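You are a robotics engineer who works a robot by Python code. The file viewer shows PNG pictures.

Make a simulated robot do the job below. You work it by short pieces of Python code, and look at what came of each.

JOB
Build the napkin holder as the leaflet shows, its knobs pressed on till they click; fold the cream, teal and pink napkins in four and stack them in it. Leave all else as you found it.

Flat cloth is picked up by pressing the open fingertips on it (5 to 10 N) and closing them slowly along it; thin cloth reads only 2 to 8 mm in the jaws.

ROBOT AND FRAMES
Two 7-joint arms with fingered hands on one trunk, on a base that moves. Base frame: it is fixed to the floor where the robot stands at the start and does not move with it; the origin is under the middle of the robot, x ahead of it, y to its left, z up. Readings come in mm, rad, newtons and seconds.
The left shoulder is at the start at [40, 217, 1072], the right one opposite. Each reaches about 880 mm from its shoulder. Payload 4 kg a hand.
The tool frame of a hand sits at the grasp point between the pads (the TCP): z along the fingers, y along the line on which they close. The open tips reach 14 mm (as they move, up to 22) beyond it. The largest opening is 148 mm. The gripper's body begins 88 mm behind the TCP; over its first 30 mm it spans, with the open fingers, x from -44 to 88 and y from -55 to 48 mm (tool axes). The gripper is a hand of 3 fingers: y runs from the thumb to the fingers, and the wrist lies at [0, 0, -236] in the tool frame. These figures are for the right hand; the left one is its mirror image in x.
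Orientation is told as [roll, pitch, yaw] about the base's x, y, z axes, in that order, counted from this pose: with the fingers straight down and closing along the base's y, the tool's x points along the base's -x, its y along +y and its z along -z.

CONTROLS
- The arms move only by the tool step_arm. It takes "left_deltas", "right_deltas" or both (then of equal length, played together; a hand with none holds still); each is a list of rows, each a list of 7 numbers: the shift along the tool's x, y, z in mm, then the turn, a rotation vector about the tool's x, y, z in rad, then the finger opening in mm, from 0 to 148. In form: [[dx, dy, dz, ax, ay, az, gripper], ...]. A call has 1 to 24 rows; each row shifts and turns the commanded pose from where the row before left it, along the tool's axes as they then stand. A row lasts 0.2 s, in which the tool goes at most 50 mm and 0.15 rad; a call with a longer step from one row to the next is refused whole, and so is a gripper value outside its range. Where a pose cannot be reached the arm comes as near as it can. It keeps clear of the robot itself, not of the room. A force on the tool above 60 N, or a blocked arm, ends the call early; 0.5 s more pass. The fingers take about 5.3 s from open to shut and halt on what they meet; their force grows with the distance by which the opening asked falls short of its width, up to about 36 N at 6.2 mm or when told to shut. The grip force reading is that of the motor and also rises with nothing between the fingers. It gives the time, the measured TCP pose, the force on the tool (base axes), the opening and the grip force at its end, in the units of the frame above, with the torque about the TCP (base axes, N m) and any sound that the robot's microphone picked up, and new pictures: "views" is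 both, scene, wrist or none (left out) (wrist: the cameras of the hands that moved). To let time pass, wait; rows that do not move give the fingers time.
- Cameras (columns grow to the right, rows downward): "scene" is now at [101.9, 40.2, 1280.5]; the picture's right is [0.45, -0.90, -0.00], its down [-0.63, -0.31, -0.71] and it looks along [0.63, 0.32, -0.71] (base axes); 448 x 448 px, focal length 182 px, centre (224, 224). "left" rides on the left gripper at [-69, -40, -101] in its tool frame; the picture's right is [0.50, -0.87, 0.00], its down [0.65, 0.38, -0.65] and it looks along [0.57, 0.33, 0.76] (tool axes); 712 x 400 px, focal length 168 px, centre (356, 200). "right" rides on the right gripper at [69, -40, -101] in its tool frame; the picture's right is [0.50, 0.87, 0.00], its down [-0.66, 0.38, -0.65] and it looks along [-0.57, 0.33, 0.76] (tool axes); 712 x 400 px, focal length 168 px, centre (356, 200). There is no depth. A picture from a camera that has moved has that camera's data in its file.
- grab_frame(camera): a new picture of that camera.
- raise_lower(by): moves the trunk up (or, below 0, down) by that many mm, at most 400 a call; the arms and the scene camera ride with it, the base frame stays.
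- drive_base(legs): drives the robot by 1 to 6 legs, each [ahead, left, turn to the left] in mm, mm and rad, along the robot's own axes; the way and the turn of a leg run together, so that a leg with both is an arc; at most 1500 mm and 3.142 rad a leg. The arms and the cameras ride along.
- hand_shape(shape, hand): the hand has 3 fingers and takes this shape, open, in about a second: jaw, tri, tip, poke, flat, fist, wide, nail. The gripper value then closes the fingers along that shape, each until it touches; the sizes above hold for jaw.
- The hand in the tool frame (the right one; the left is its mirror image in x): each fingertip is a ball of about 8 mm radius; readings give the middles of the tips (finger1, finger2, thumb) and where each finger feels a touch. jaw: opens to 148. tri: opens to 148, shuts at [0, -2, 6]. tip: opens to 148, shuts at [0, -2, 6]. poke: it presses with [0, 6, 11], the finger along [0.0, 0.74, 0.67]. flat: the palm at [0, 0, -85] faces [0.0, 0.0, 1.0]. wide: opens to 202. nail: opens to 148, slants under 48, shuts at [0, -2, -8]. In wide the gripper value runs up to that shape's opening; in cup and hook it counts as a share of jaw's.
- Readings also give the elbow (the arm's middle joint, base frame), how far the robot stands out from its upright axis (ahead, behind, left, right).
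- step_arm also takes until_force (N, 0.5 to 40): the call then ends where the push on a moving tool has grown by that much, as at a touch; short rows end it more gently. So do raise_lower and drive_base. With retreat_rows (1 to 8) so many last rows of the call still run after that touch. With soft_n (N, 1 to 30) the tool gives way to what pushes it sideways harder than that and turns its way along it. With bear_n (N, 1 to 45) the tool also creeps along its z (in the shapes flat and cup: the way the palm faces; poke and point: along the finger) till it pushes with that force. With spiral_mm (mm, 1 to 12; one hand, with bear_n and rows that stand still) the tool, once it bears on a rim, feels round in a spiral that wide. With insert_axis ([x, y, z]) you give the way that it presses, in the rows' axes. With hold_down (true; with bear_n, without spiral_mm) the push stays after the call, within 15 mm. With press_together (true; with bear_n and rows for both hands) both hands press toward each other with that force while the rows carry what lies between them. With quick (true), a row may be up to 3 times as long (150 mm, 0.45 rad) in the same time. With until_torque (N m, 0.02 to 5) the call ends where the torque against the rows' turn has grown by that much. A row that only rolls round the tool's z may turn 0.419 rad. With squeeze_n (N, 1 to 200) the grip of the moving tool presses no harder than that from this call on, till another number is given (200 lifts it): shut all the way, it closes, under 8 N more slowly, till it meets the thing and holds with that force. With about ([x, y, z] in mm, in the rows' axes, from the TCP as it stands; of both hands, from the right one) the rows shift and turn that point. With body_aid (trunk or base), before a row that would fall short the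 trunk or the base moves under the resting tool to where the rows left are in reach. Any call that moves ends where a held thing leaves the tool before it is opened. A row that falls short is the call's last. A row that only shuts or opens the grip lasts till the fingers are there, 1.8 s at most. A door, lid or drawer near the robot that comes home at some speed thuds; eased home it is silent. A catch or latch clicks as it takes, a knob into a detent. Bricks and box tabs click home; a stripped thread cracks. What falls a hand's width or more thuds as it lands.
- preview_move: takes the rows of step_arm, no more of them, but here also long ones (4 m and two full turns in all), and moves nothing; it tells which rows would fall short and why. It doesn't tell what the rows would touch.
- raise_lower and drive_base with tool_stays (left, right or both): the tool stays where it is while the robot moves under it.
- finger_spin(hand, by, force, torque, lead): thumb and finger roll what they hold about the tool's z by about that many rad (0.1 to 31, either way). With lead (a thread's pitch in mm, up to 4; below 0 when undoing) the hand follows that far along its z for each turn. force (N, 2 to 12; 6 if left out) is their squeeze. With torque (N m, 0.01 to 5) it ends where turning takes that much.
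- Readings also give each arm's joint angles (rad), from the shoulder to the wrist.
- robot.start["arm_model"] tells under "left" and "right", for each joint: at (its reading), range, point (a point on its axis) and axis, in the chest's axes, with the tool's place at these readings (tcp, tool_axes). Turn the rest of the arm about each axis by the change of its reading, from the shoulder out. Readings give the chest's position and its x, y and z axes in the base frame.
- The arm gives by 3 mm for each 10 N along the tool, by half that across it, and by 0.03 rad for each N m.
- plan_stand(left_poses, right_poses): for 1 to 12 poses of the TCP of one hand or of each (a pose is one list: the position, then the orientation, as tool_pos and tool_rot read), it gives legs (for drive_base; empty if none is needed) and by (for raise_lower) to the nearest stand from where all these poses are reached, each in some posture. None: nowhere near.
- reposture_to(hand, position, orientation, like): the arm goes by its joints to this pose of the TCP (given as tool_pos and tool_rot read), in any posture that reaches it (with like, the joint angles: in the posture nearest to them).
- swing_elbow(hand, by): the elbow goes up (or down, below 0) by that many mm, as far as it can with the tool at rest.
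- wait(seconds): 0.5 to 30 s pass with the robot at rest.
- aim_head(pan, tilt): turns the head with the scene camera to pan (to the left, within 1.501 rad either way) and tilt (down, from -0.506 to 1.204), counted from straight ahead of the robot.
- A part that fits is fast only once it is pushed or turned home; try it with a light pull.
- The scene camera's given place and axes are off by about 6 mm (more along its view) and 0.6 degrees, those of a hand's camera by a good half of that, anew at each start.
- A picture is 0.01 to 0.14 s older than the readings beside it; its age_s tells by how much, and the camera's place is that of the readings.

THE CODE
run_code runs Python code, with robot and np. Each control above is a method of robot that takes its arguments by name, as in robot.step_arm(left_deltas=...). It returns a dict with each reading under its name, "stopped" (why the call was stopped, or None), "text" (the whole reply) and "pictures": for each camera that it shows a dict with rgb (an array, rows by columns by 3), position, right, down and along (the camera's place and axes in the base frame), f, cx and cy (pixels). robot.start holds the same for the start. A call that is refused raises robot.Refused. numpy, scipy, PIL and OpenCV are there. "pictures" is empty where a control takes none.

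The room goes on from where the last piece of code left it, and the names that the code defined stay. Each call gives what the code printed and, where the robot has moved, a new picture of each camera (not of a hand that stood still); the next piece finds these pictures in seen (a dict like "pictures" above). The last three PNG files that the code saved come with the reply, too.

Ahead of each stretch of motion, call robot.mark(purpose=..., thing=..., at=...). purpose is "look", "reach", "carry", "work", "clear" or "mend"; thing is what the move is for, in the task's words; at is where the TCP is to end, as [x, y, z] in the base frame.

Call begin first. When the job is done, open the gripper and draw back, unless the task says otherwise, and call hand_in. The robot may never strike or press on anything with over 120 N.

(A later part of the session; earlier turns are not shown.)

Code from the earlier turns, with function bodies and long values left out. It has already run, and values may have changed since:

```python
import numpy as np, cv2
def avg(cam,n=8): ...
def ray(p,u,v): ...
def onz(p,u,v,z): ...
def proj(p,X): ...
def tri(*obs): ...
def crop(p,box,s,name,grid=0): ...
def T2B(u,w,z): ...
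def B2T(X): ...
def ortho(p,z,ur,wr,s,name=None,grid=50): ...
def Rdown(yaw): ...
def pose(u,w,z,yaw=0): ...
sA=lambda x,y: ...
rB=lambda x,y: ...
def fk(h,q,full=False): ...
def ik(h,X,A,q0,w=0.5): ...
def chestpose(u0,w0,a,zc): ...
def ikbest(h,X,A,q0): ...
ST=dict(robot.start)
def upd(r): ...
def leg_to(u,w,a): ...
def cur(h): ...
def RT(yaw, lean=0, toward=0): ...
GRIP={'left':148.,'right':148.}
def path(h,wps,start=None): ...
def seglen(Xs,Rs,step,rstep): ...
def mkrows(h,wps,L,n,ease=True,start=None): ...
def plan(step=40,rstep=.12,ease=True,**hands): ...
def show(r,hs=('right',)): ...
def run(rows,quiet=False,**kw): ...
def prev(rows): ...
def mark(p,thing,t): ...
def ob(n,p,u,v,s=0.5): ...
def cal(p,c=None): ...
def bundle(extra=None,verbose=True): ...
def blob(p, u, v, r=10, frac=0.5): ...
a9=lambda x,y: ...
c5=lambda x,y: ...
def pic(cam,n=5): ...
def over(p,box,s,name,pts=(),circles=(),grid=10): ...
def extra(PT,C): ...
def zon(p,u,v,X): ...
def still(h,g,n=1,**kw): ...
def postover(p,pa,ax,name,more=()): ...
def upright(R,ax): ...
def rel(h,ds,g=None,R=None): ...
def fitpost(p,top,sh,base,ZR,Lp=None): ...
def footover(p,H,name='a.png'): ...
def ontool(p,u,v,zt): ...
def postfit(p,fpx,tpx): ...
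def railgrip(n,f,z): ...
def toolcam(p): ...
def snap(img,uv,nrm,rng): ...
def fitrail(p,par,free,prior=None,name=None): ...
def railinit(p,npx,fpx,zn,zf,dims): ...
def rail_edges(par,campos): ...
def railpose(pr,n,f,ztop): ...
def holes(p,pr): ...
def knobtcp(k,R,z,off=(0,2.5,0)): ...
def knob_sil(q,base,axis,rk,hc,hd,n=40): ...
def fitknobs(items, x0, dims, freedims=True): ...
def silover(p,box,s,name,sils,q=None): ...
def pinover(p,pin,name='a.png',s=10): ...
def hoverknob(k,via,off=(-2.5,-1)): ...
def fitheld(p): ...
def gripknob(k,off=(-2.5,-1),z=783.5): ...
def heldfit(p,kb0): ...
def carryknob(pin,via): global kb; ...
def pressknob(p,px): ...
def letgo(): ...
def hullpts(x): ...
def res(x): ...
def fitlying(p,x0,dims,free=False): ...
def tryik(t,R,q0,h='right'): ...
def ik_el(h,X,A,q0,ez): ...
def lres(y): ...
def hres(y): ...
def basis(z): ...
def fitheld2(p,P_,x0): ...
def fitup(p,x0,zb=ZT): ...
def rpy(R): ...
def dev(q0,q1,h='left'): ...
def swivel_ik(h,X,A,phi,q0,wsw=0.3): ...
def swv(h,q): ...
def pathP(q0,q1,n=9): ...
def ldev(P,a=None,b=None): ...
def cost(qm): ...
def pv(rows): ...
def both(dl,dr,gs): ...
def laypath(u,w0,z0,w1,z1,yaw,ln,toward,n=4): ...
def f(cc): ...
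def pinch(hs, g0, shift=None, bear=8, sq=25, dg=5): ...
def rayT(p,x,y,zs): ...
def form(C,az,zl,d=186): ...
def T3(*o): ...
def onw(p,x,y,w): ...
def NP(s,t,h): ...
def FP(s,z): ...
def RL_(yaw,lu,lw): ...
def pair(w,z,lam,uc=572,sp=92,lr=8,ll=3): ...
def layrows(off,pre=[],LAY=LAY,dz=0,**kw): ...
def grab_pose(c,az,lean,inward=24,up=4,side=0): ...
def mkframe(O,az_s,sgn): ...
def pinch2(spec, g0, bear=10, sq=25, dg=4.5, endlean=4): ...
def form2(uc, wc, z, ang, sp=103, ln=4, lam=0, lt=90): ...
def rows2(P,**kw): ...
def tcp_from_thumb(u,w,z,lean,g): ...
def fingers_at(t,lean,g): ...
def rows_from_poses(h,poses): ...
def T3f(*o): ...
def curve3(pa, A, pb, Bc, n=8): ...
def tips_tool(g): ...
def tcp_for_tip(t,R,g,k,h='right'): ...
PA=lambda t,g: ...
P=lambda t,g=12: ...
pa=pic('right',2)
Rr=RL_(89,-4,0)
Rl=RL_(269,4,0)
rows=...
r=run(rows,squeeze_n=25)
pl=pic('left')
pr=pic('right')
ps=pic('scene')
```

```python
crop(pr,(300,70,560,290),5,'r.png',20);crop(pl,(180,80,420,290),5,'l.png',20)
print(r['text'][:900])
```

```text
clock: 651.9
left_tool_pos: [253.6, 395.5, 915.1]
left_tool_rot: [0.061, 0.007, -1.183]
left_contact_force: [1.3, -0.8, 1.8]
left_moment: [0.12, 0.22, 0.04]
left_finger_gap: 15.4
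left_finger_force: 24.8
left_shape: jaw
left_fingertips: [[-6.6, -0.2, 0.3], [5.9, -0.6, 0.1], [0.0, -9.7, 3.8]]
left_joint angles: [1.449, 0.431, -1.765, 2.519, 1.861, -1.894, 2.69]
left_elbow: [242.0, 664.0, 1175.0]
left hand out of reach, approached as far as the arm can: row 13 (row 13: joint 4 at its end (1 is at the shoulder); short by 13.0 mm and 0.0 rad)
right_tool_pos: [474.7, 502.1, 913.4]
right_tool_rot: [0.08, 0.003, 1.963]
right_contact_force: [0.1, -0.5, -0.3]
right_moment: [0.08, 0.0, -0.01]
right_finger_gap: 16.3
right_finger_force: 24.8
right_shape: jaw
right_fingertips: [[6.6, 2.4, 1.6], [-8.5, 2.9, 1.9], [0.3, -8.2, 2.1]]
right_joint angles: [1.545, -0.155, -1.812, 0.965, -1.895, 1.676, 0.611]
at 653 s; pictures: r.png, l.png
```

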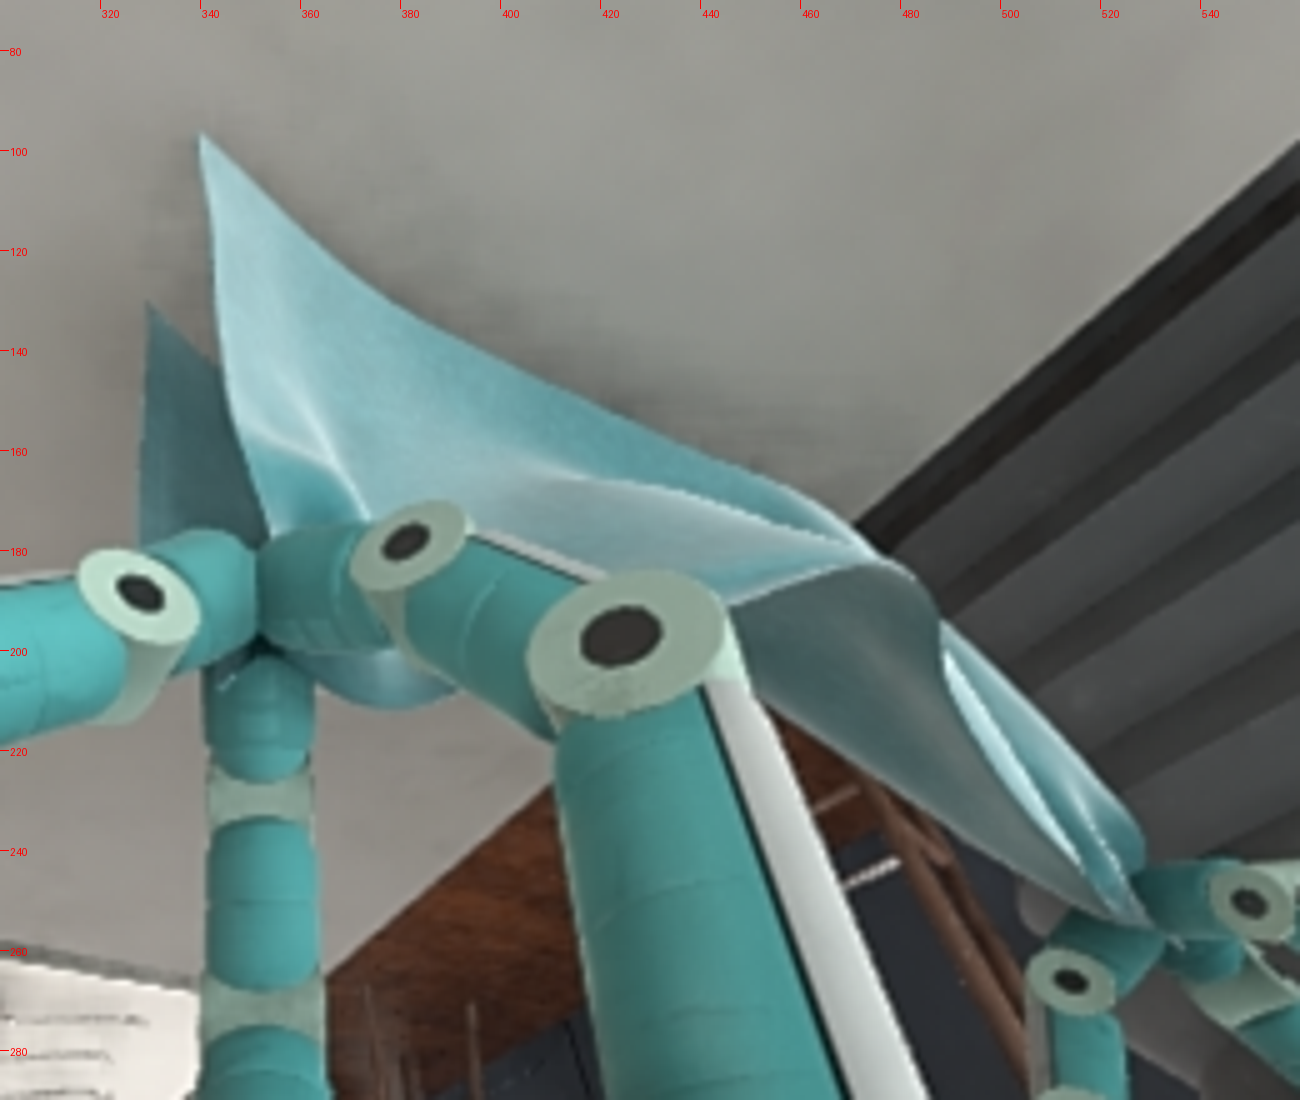

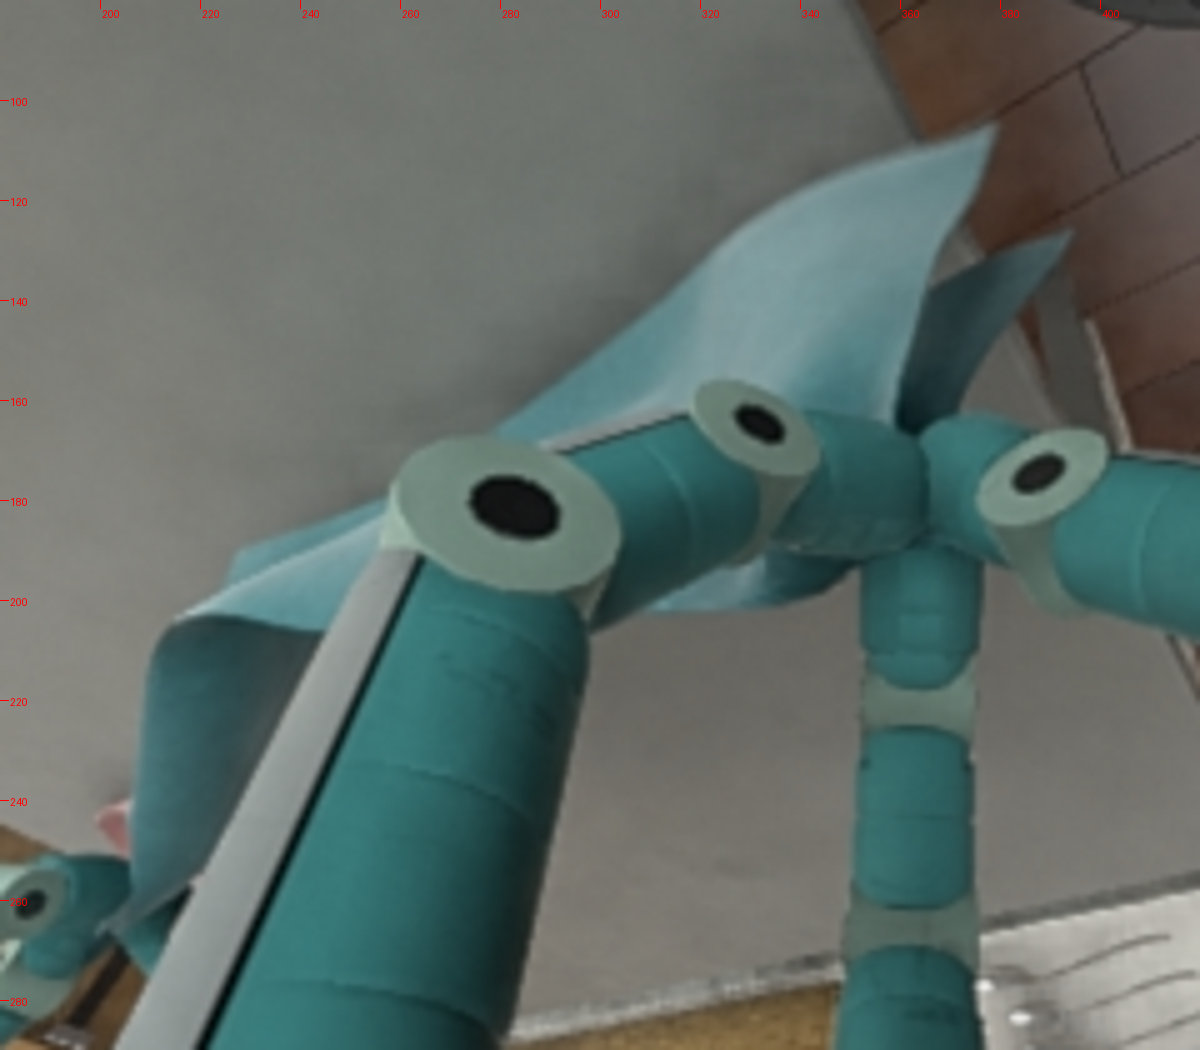

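```python
rows=plan(right=[((642,262,910),Rr,0)],left=[((387,252,908),Rl,0)],step=5)
r=run(rows,squeeze_n=25)
pl=pic('left');pr=pic('right');ps=pic('scene')
crop(pr,(300,70,560,290),5,'r.png',20);crop(pl,(180,80,420,290),5,'l.png',20)
```

```text
right T [642.25 261.43 909.7 ] rpy [ 4.13  0.29 89.07] F [0.  0.  0.3] M [-0.01, 0.0, 0.01] gap 16.3 gf 25.1 q [1.541, -0.134, -1.817, 0.97, -1.899, 1.663, 0.602]
left T [387.01 251.48 907.8 ] rpy [  4.01  -0.17 -90.78] F [ 0.38 -1.14  1.7 ] M [0.14, 0.15, 0.03] gap 15.4 gf 25.2 q [1.429, 0.396, -1.78, 2.512, 1.824, -1.895, 2.73]
t 653.7 stopped None ["left joints allow a turn about the tool's z of: [6.109, -0.349]", "right joints allow a turn about the tool's z of: [2.443, -3.491]"]
at 654 s; pictures: scene, right, left, r.png, l.png
```

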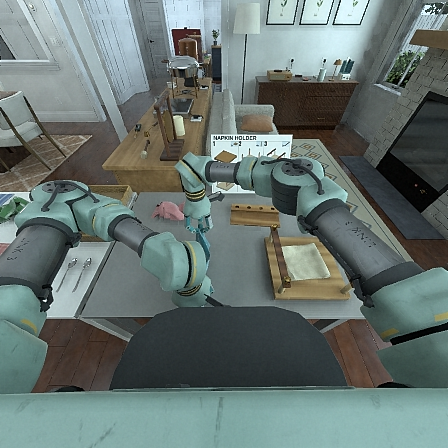

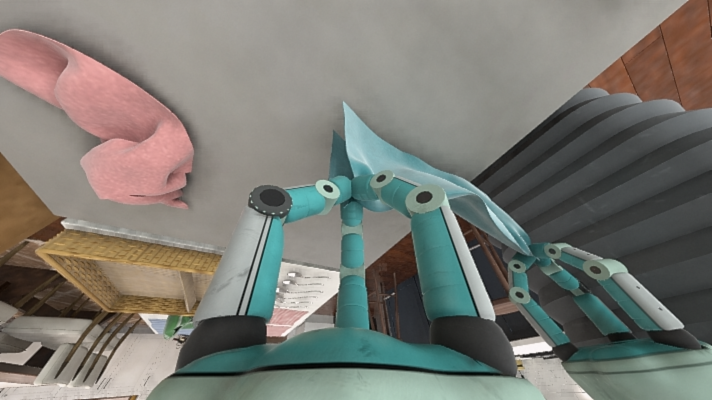

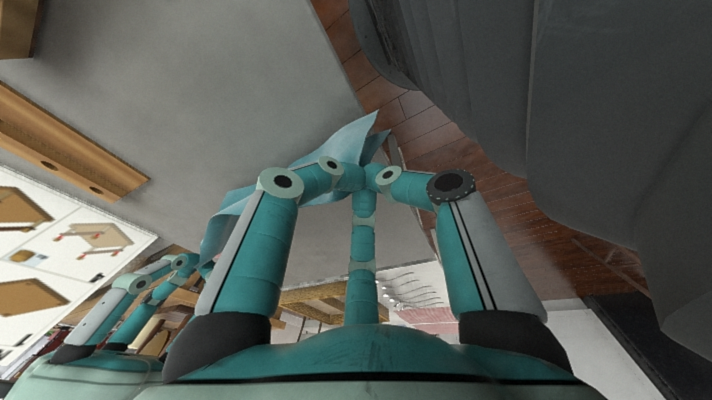

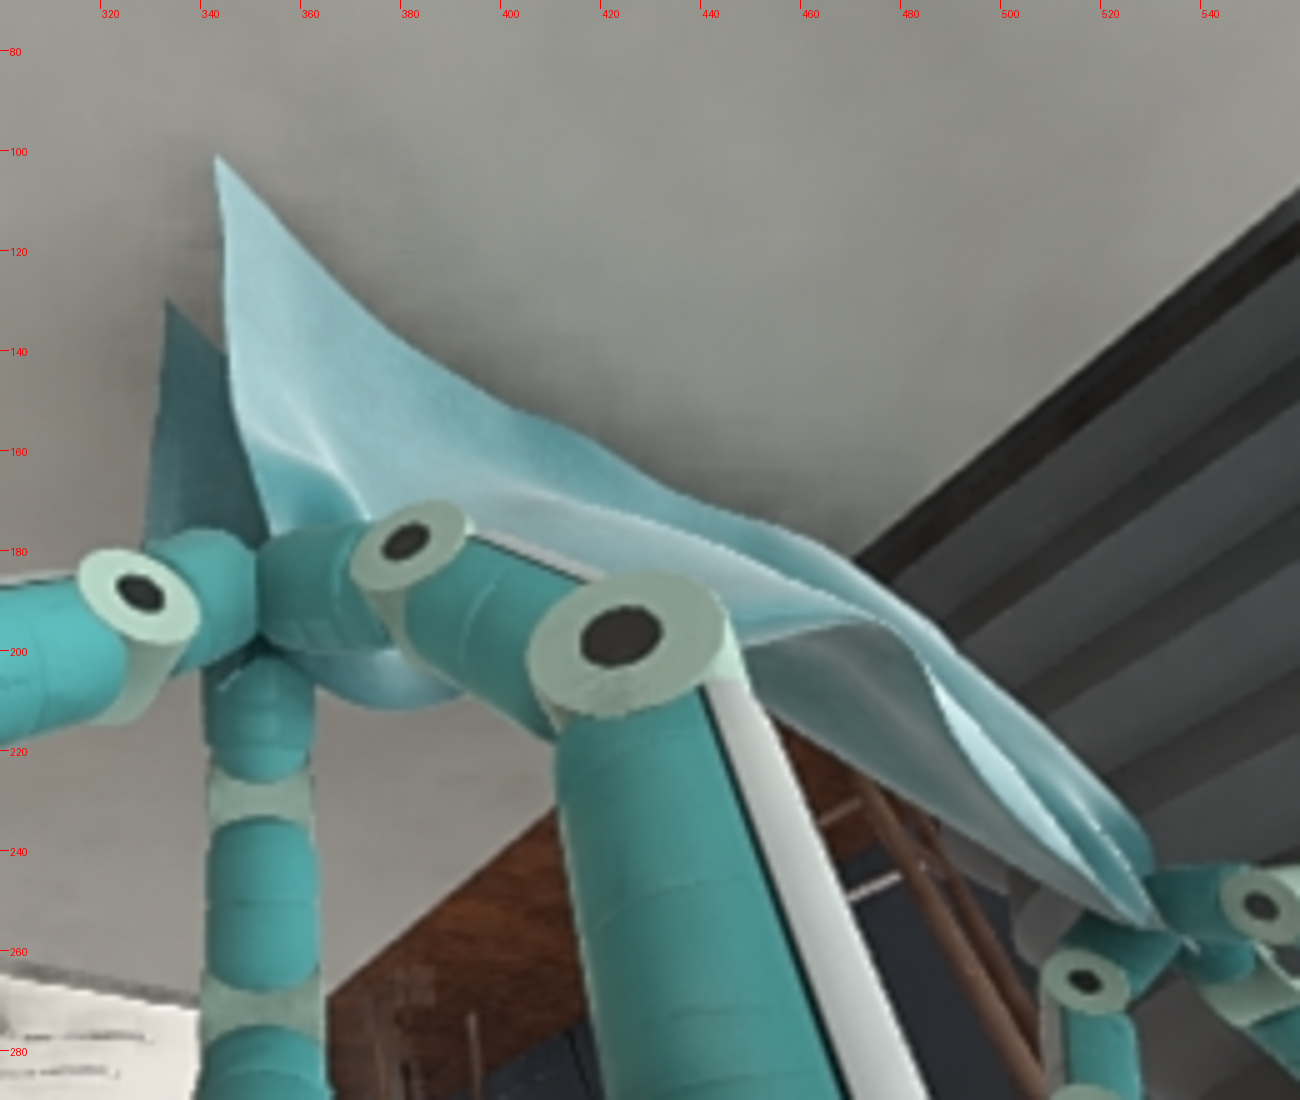

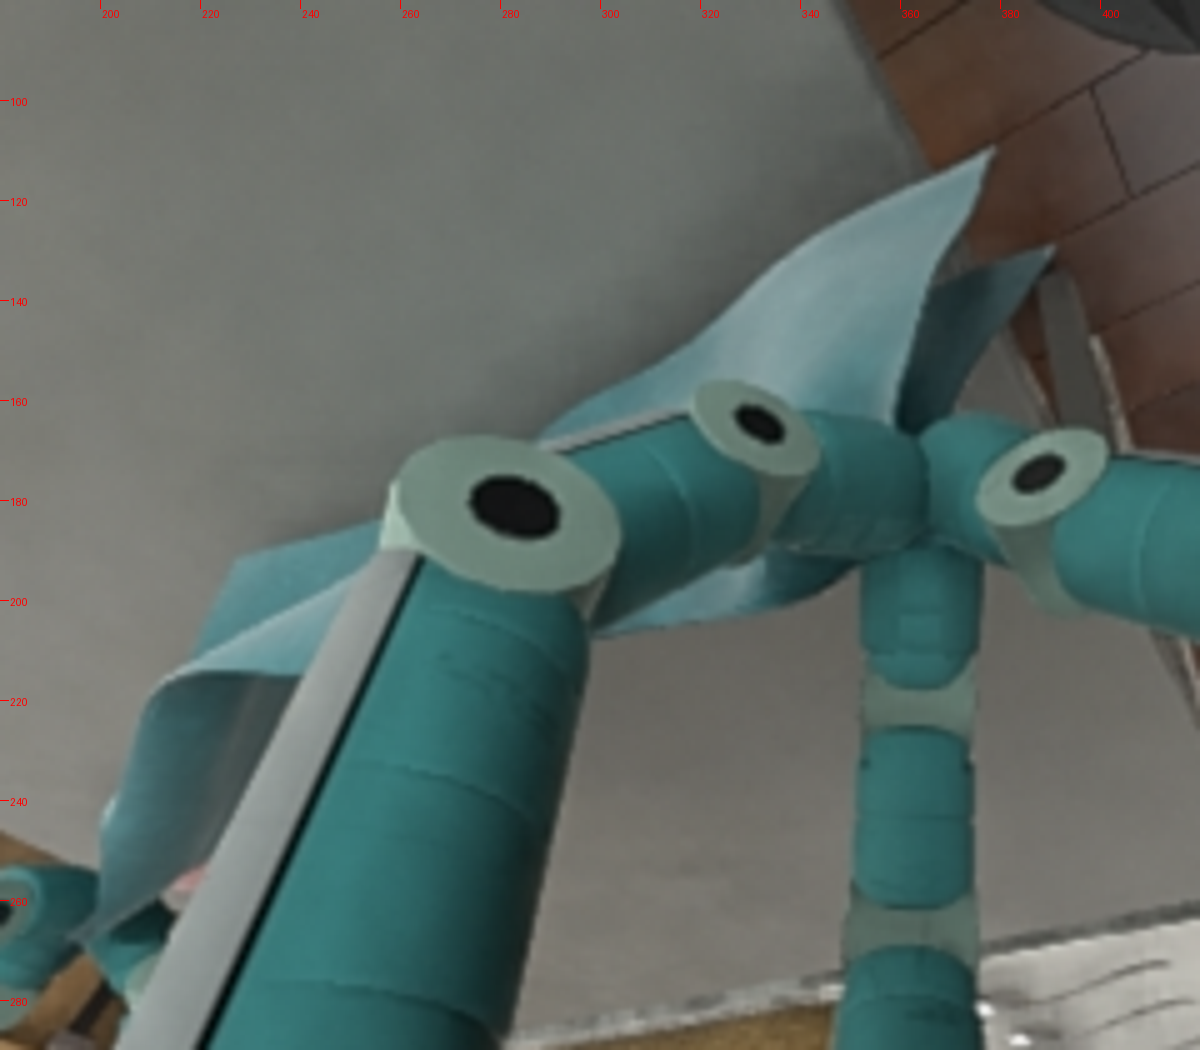

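```python
def FP(u,w,z,lam,sp=259,wl=0):
    return ((u+sp,w,z),RL_(90,-4,lam),0),((u,w+wl,z),RL_(270,4,lam),0)
Pn=[FP(385,230,895,4,257,-5),FP(382,194,860,12),FP(380,160,822,19),FP(379,140,796,22)]
rows=rows2(Pn,step=14);print(len(rows['left_deltas']));pv(rows)
```

```text
13
every row is in reach
at 654 s; pictures: scene
```

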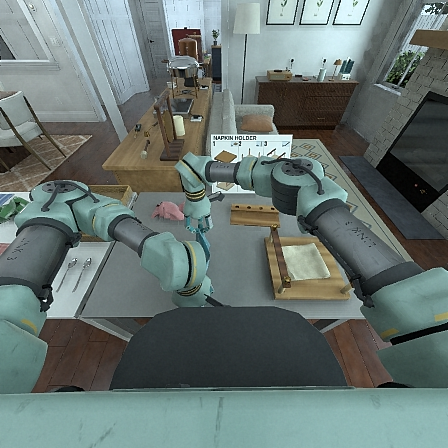

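```python
mark('work','teal napkin',(638,140,796))
r=run(rows,squeeze_n=25)
pl=pic('left');pr=pic('right');ps=pic('scene')
ortho(cal(ps),763,(340,740),(-40,380),2.5,'s.png');ortho(cal(pl),763,(340,740),(-40,380),2.5,'l.png');ortho(cal(pr),763,(340,740),(-40,380),2.5,'r.png');
```

```text
right T [638.65 140.3  796.5 ] rpy [  3.72 -22.    89.42] F [-0.25 -0.33 -0.5 ] M [0.1, -0.01, -0.01] gap 16.3 gf 25.0 q [1.223, 0.374, -1.642, 1.299, -1.866, 1.206, 0.518]
left T [379.46 140.12 796.  ] rpy [  4.58  22.   -89.12] F [ 0.27 -1.64  1.9 ] M [0.1, 0.08, 0.1] gap 15.0 gf 25.0 q [1.29, -0.209, -2.044, 1.827, 1.983, -1.991, 2.801]
t 657.7 stopped None ["left joints allow a turn about the tool's z of: [6.109, -0.349]", "right joints allow a turn about the tool's z of: [2.967, -3.491]"]
at 658 s; pictures: scene, right, left, s.png, l.png, r.png
```

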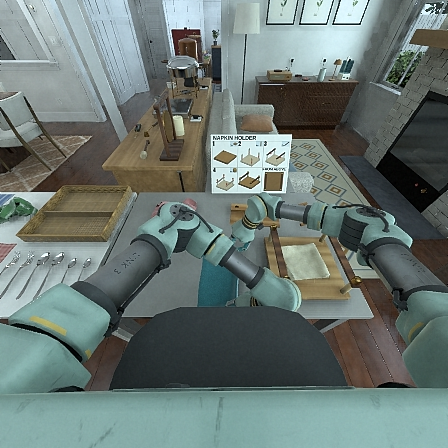

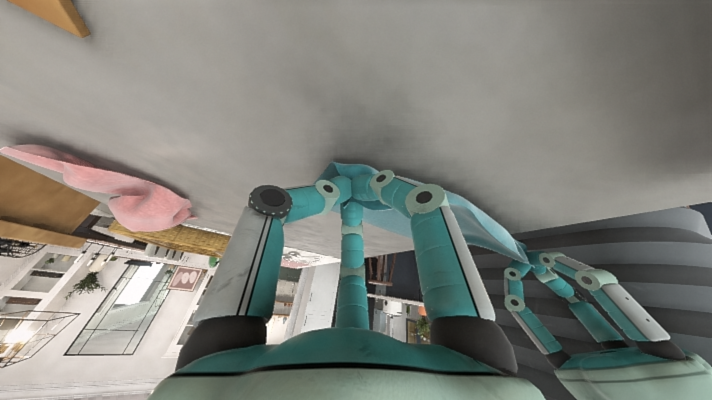

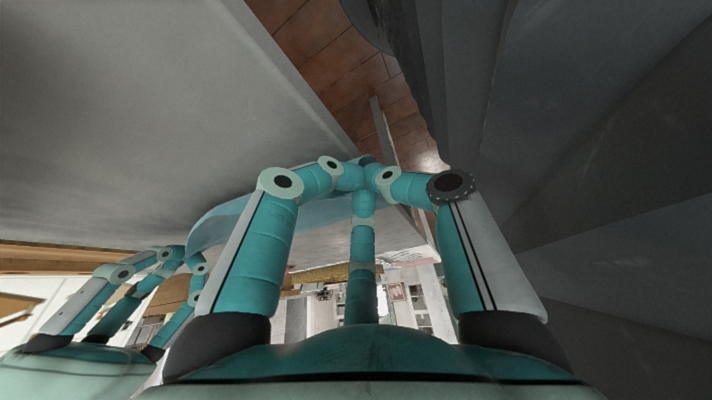

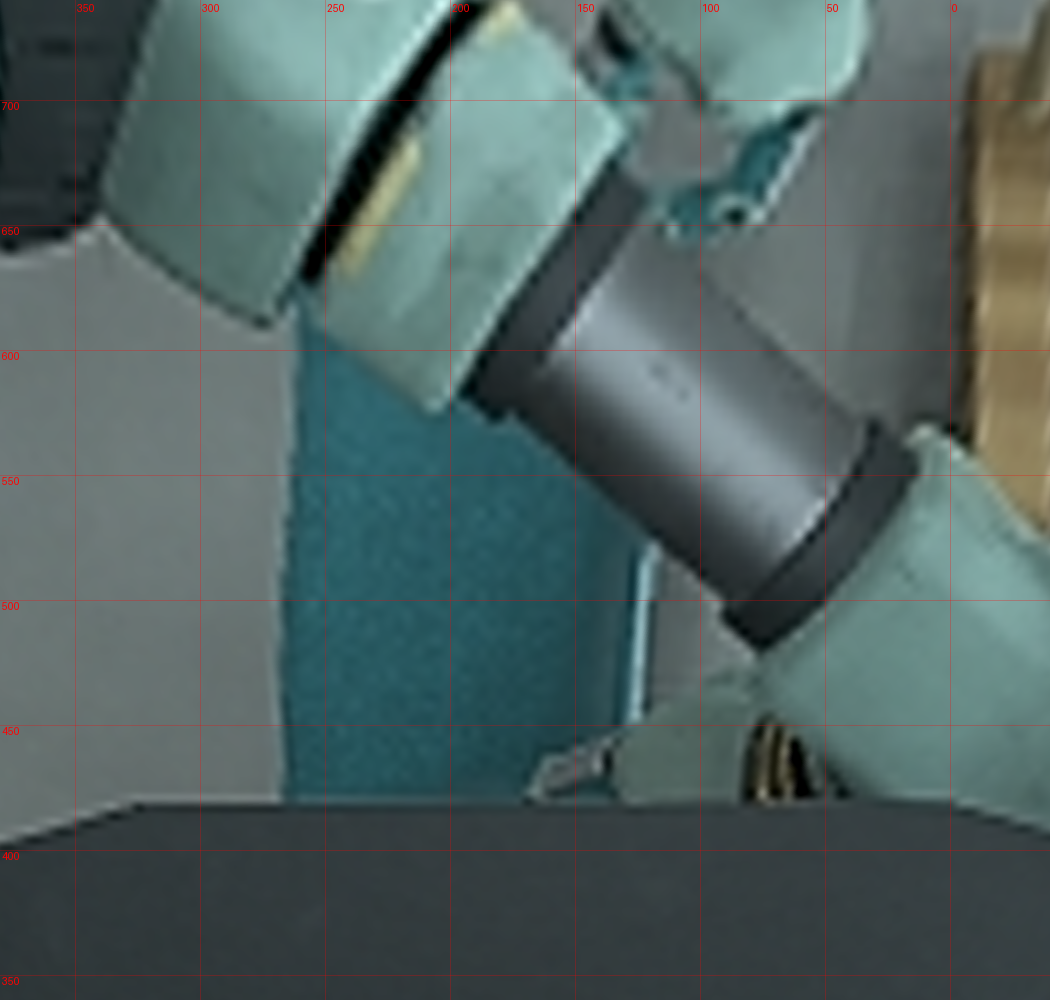

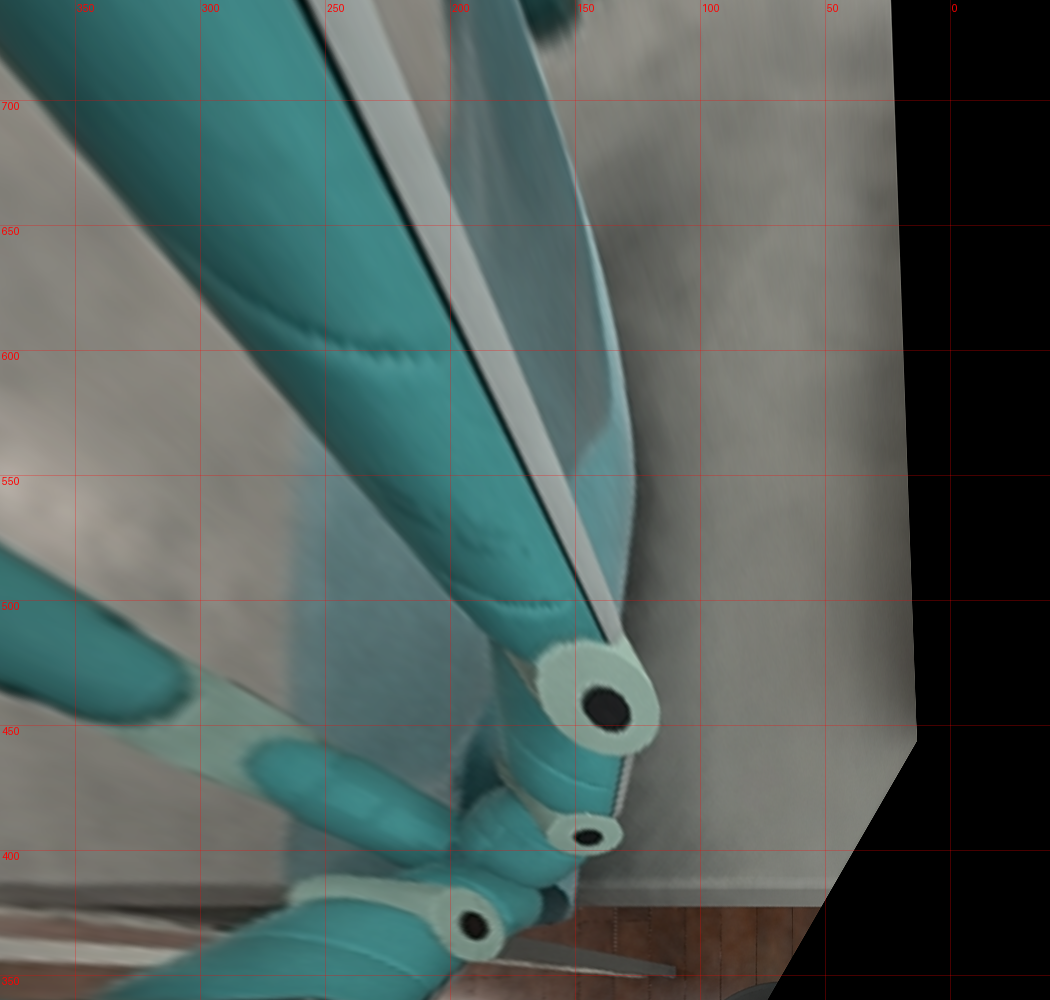

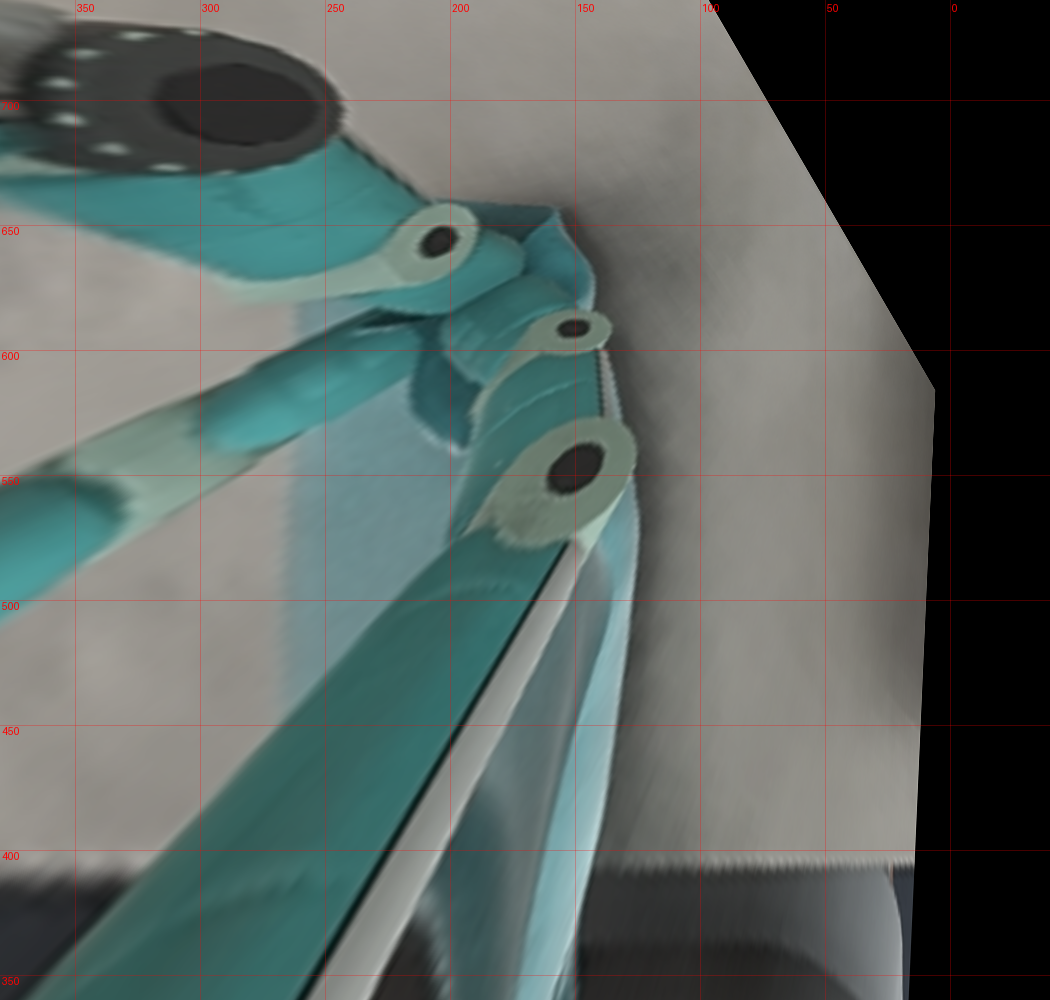

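```python
r=run(rows2([FP(379,131,786,20)],step=5),quiet=True,until_force=6)
mark('clear','teal napkin',(645,110,900))
r=run(both((0,0,0),(0,0,0),[26]),quiet=True)
def FG(u,w,z,lam,sp,g):
    a,b=FP(u,w,z,lam,sp);return (a[0],a[1],g),(b[0],b[1],g)
r=run(rows2([FG(378,116,786,12,261,26),FG(376,102,792,6,265,26),FG(374,104,830,2,269,30),FG(385,135,900,0,262,40)],step=14))
pl=pic('left');pr=pic('right');ps=pic('scene')
ortho(cal(ps),763,(340,740),(-40,380),2.5,'s.png');ortho(cal(pl),763,(340,740),(-40,380),2.5,'l.png');ortho(cal(pr),763,(340,740),(-40,380),2.5,'r.png');
```

```text
right T [647.37 134.78 900.  ] rpy [ 4.01 -0.11 89.99] F [-0.29 -0.42  0.4 ] M [0.1, -0.03, -0.02] gap 39.0 gf 0.1 q [1.552, 0.204, -1.829, 1.306, -1.937, 1.602, 0.609]
left T [385.44 135.57 900.  ] rpy [  3.78  -0.11 -89.69] F [-0.73 -2.19  1.1 ] M [0.38, 0.0, 0.01] gap 37.4 gf 0.0 q [1.415, 0.049, -1.763, 2.239, 1.871, -1.885, 2.819]
t 663.5 stopped None ["left joints allow a turn about the tool's z of: [6.283, -0.175]", "right joints allow a turn about the tool's z of: [2.793, -3.491]"]
at 663 s; pictures: scene, right, left, s.png, l.png, r.png
```

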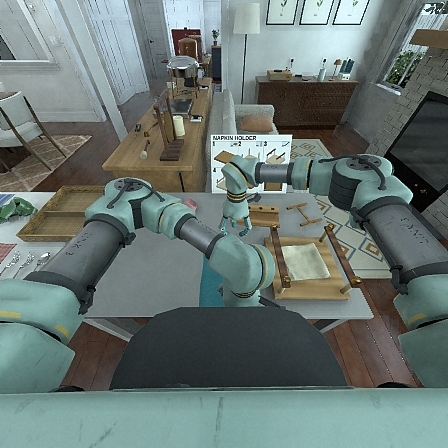

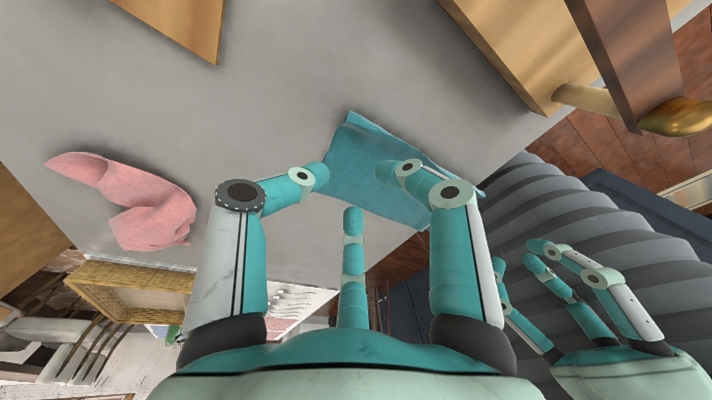

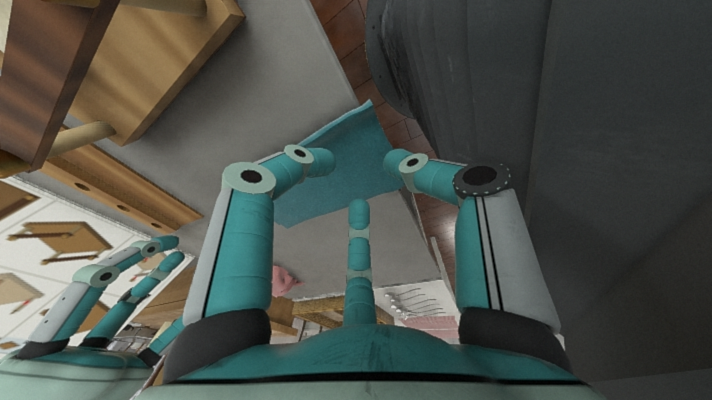

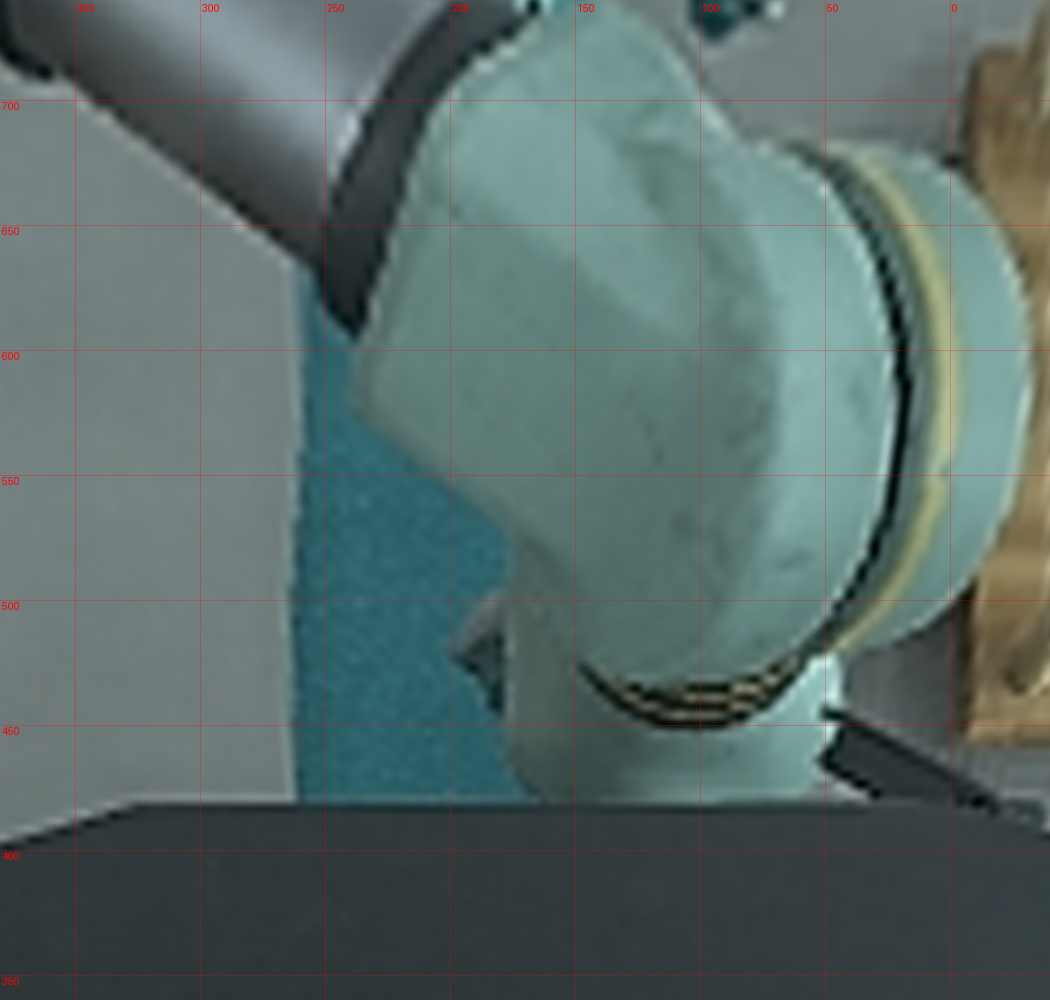

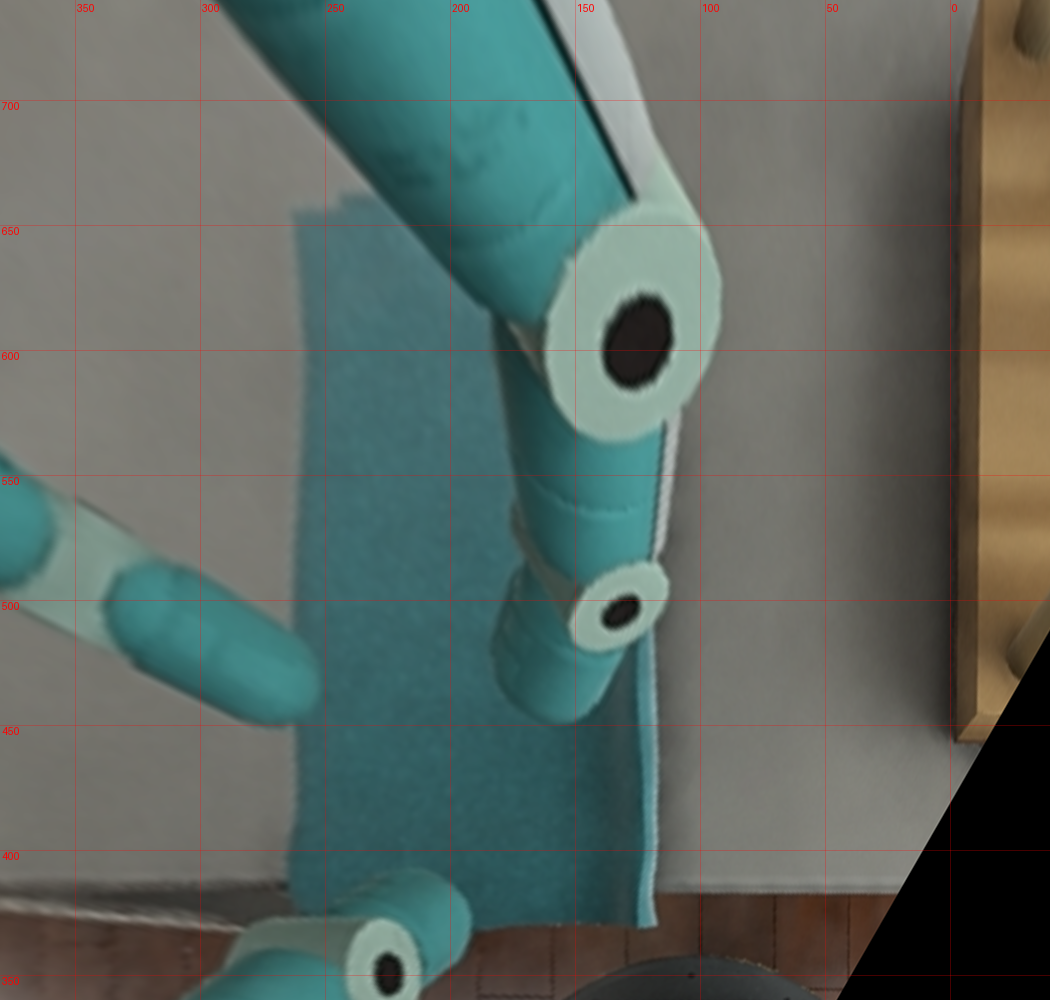

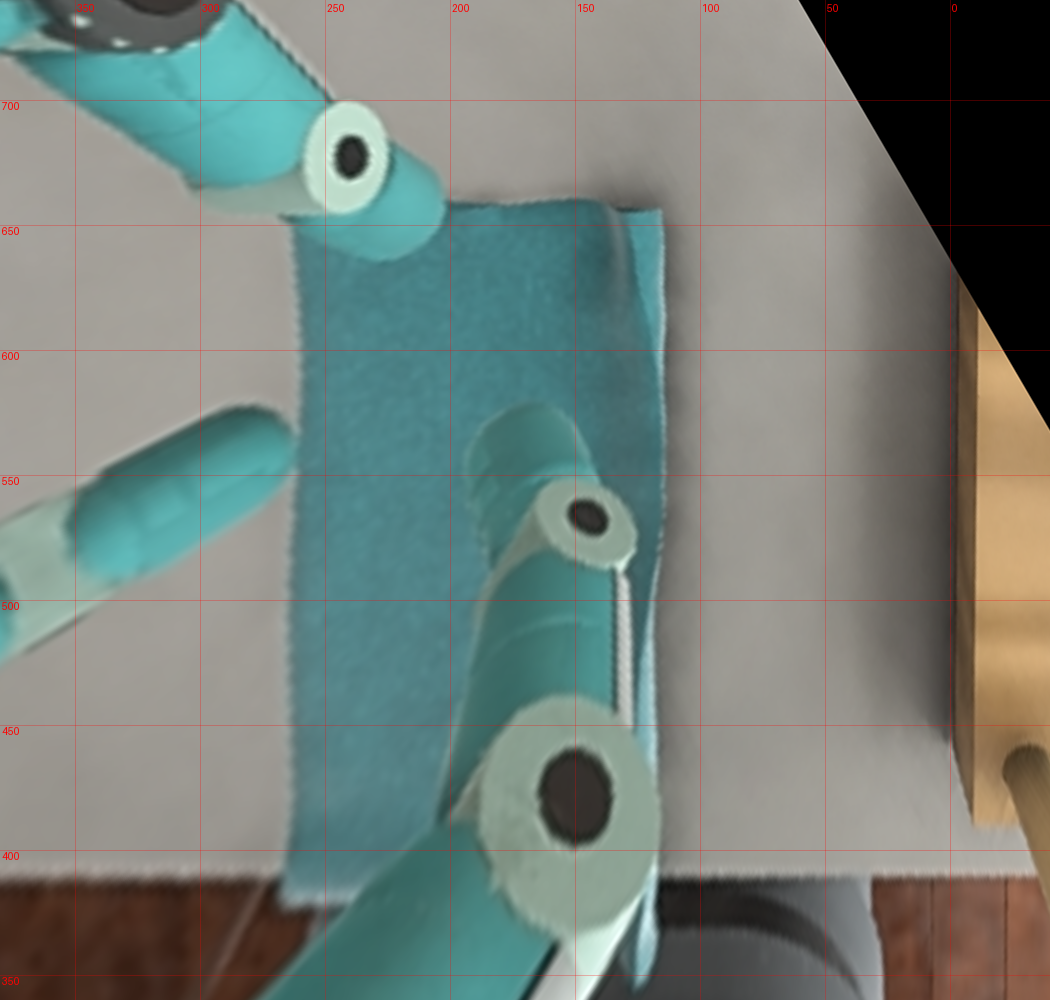

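```python
def bright(p,k=2.0):
    q=dict(p);q['rgb']=np.clip(p['rgb'].astype(float)*k,0,255);return q
crop(bright(pr,1.6),(310,95,500,245),7,'r.png',10);crop(bright(pl,2.3),(265,85,425,240),7,'l.png',10)
```

```text
at 663 s; pictures: r.png, l.png
```

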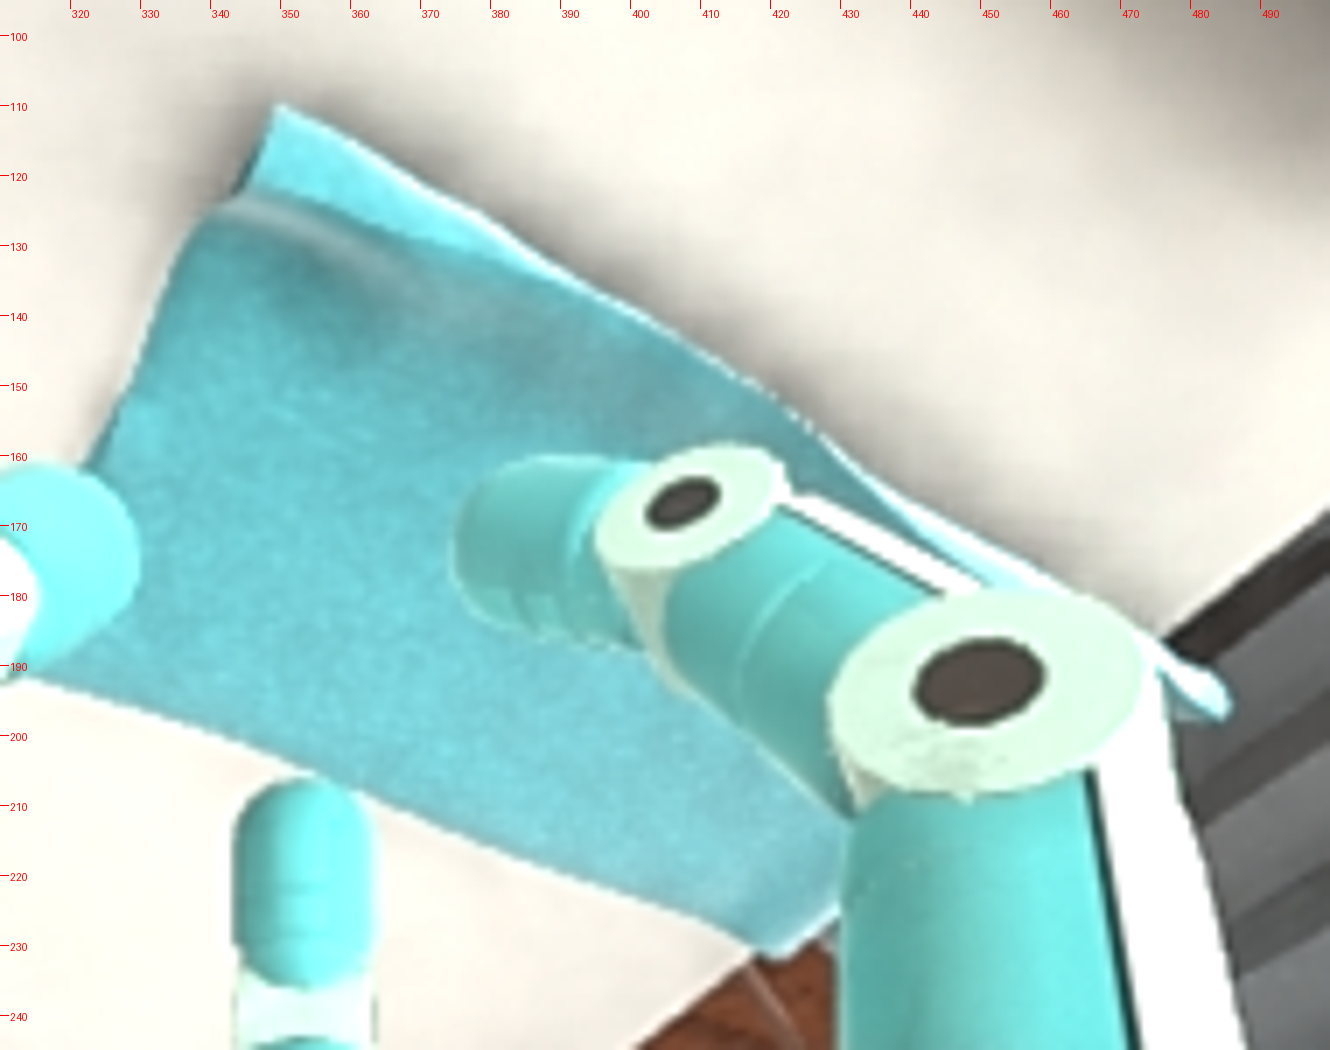

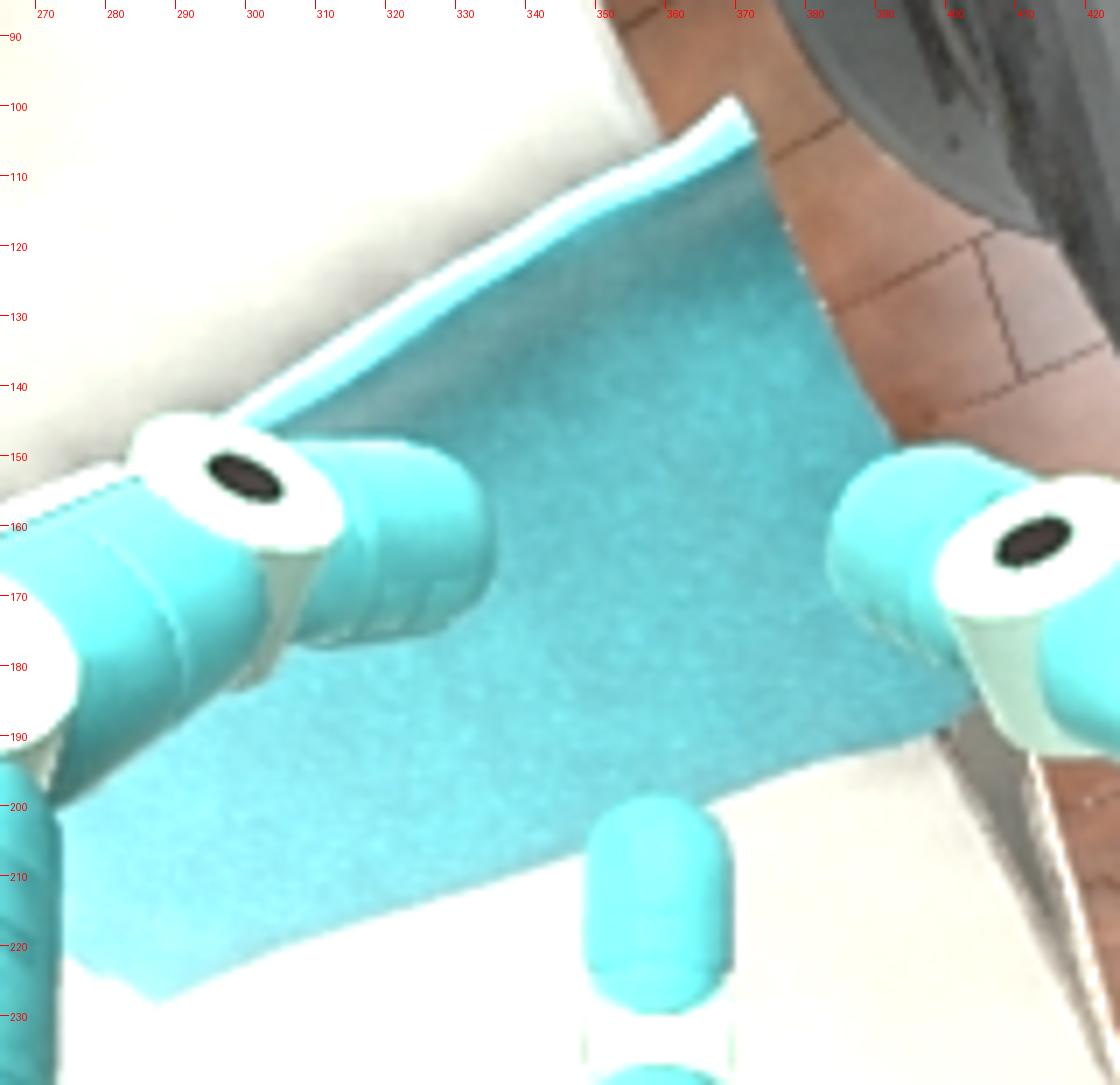

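```python
o=np.array([115,-20,0.])
S=lambda u,w,z:tuple(np.array([u,w,z])+o)
seq=[(S(440,175,880),RL_(90,25,0),50),(S(362,188,820),RL_(90,50,0),50),(S(364,188,762),RL_(90,55,0),50),(S(380,188,766),RL_(90,55,0),0),(S(430,180,900),RL_(90,45,0),0),(S(520,150,1060),RL_(90,25,0),0),(S(450,-135,1085),RL_(90,20,0),0),(S(600,-135,1010),RL_(90,20,0),0),(S(670,-135,930),RL_(90,20,0),0),(S(590,-135,870),RL_(90,40,0),0),(S(520,-135,824),RL_(90,52,0),0)]
def longprev(**hands):
    rows={}
    n=max(len(v) for v in hands.values())
    for h,s in hands.items():
        s=list(s)+[s[-1]]*(n-len(s));rows.update(rows_from_poses(h,[(t,R,float(g)) for t,R,g in s]))
    pv(rows)
longprev(right=seq,left=[((430,330,930),RT(240),40),((470,470,960),RT(200),40)])
```

```text
right hand would fall short: row 2, 3, 4, 5, 11 (row 2: joint 3, 5 at its end (1 is at the shoulder); short by 49.0 mm and 0.209 rad; another posture of the arm reaches the last pose; with body_aid the robot looks for a place from which the rows are in reach)
at 663 s; pictures: scene
```

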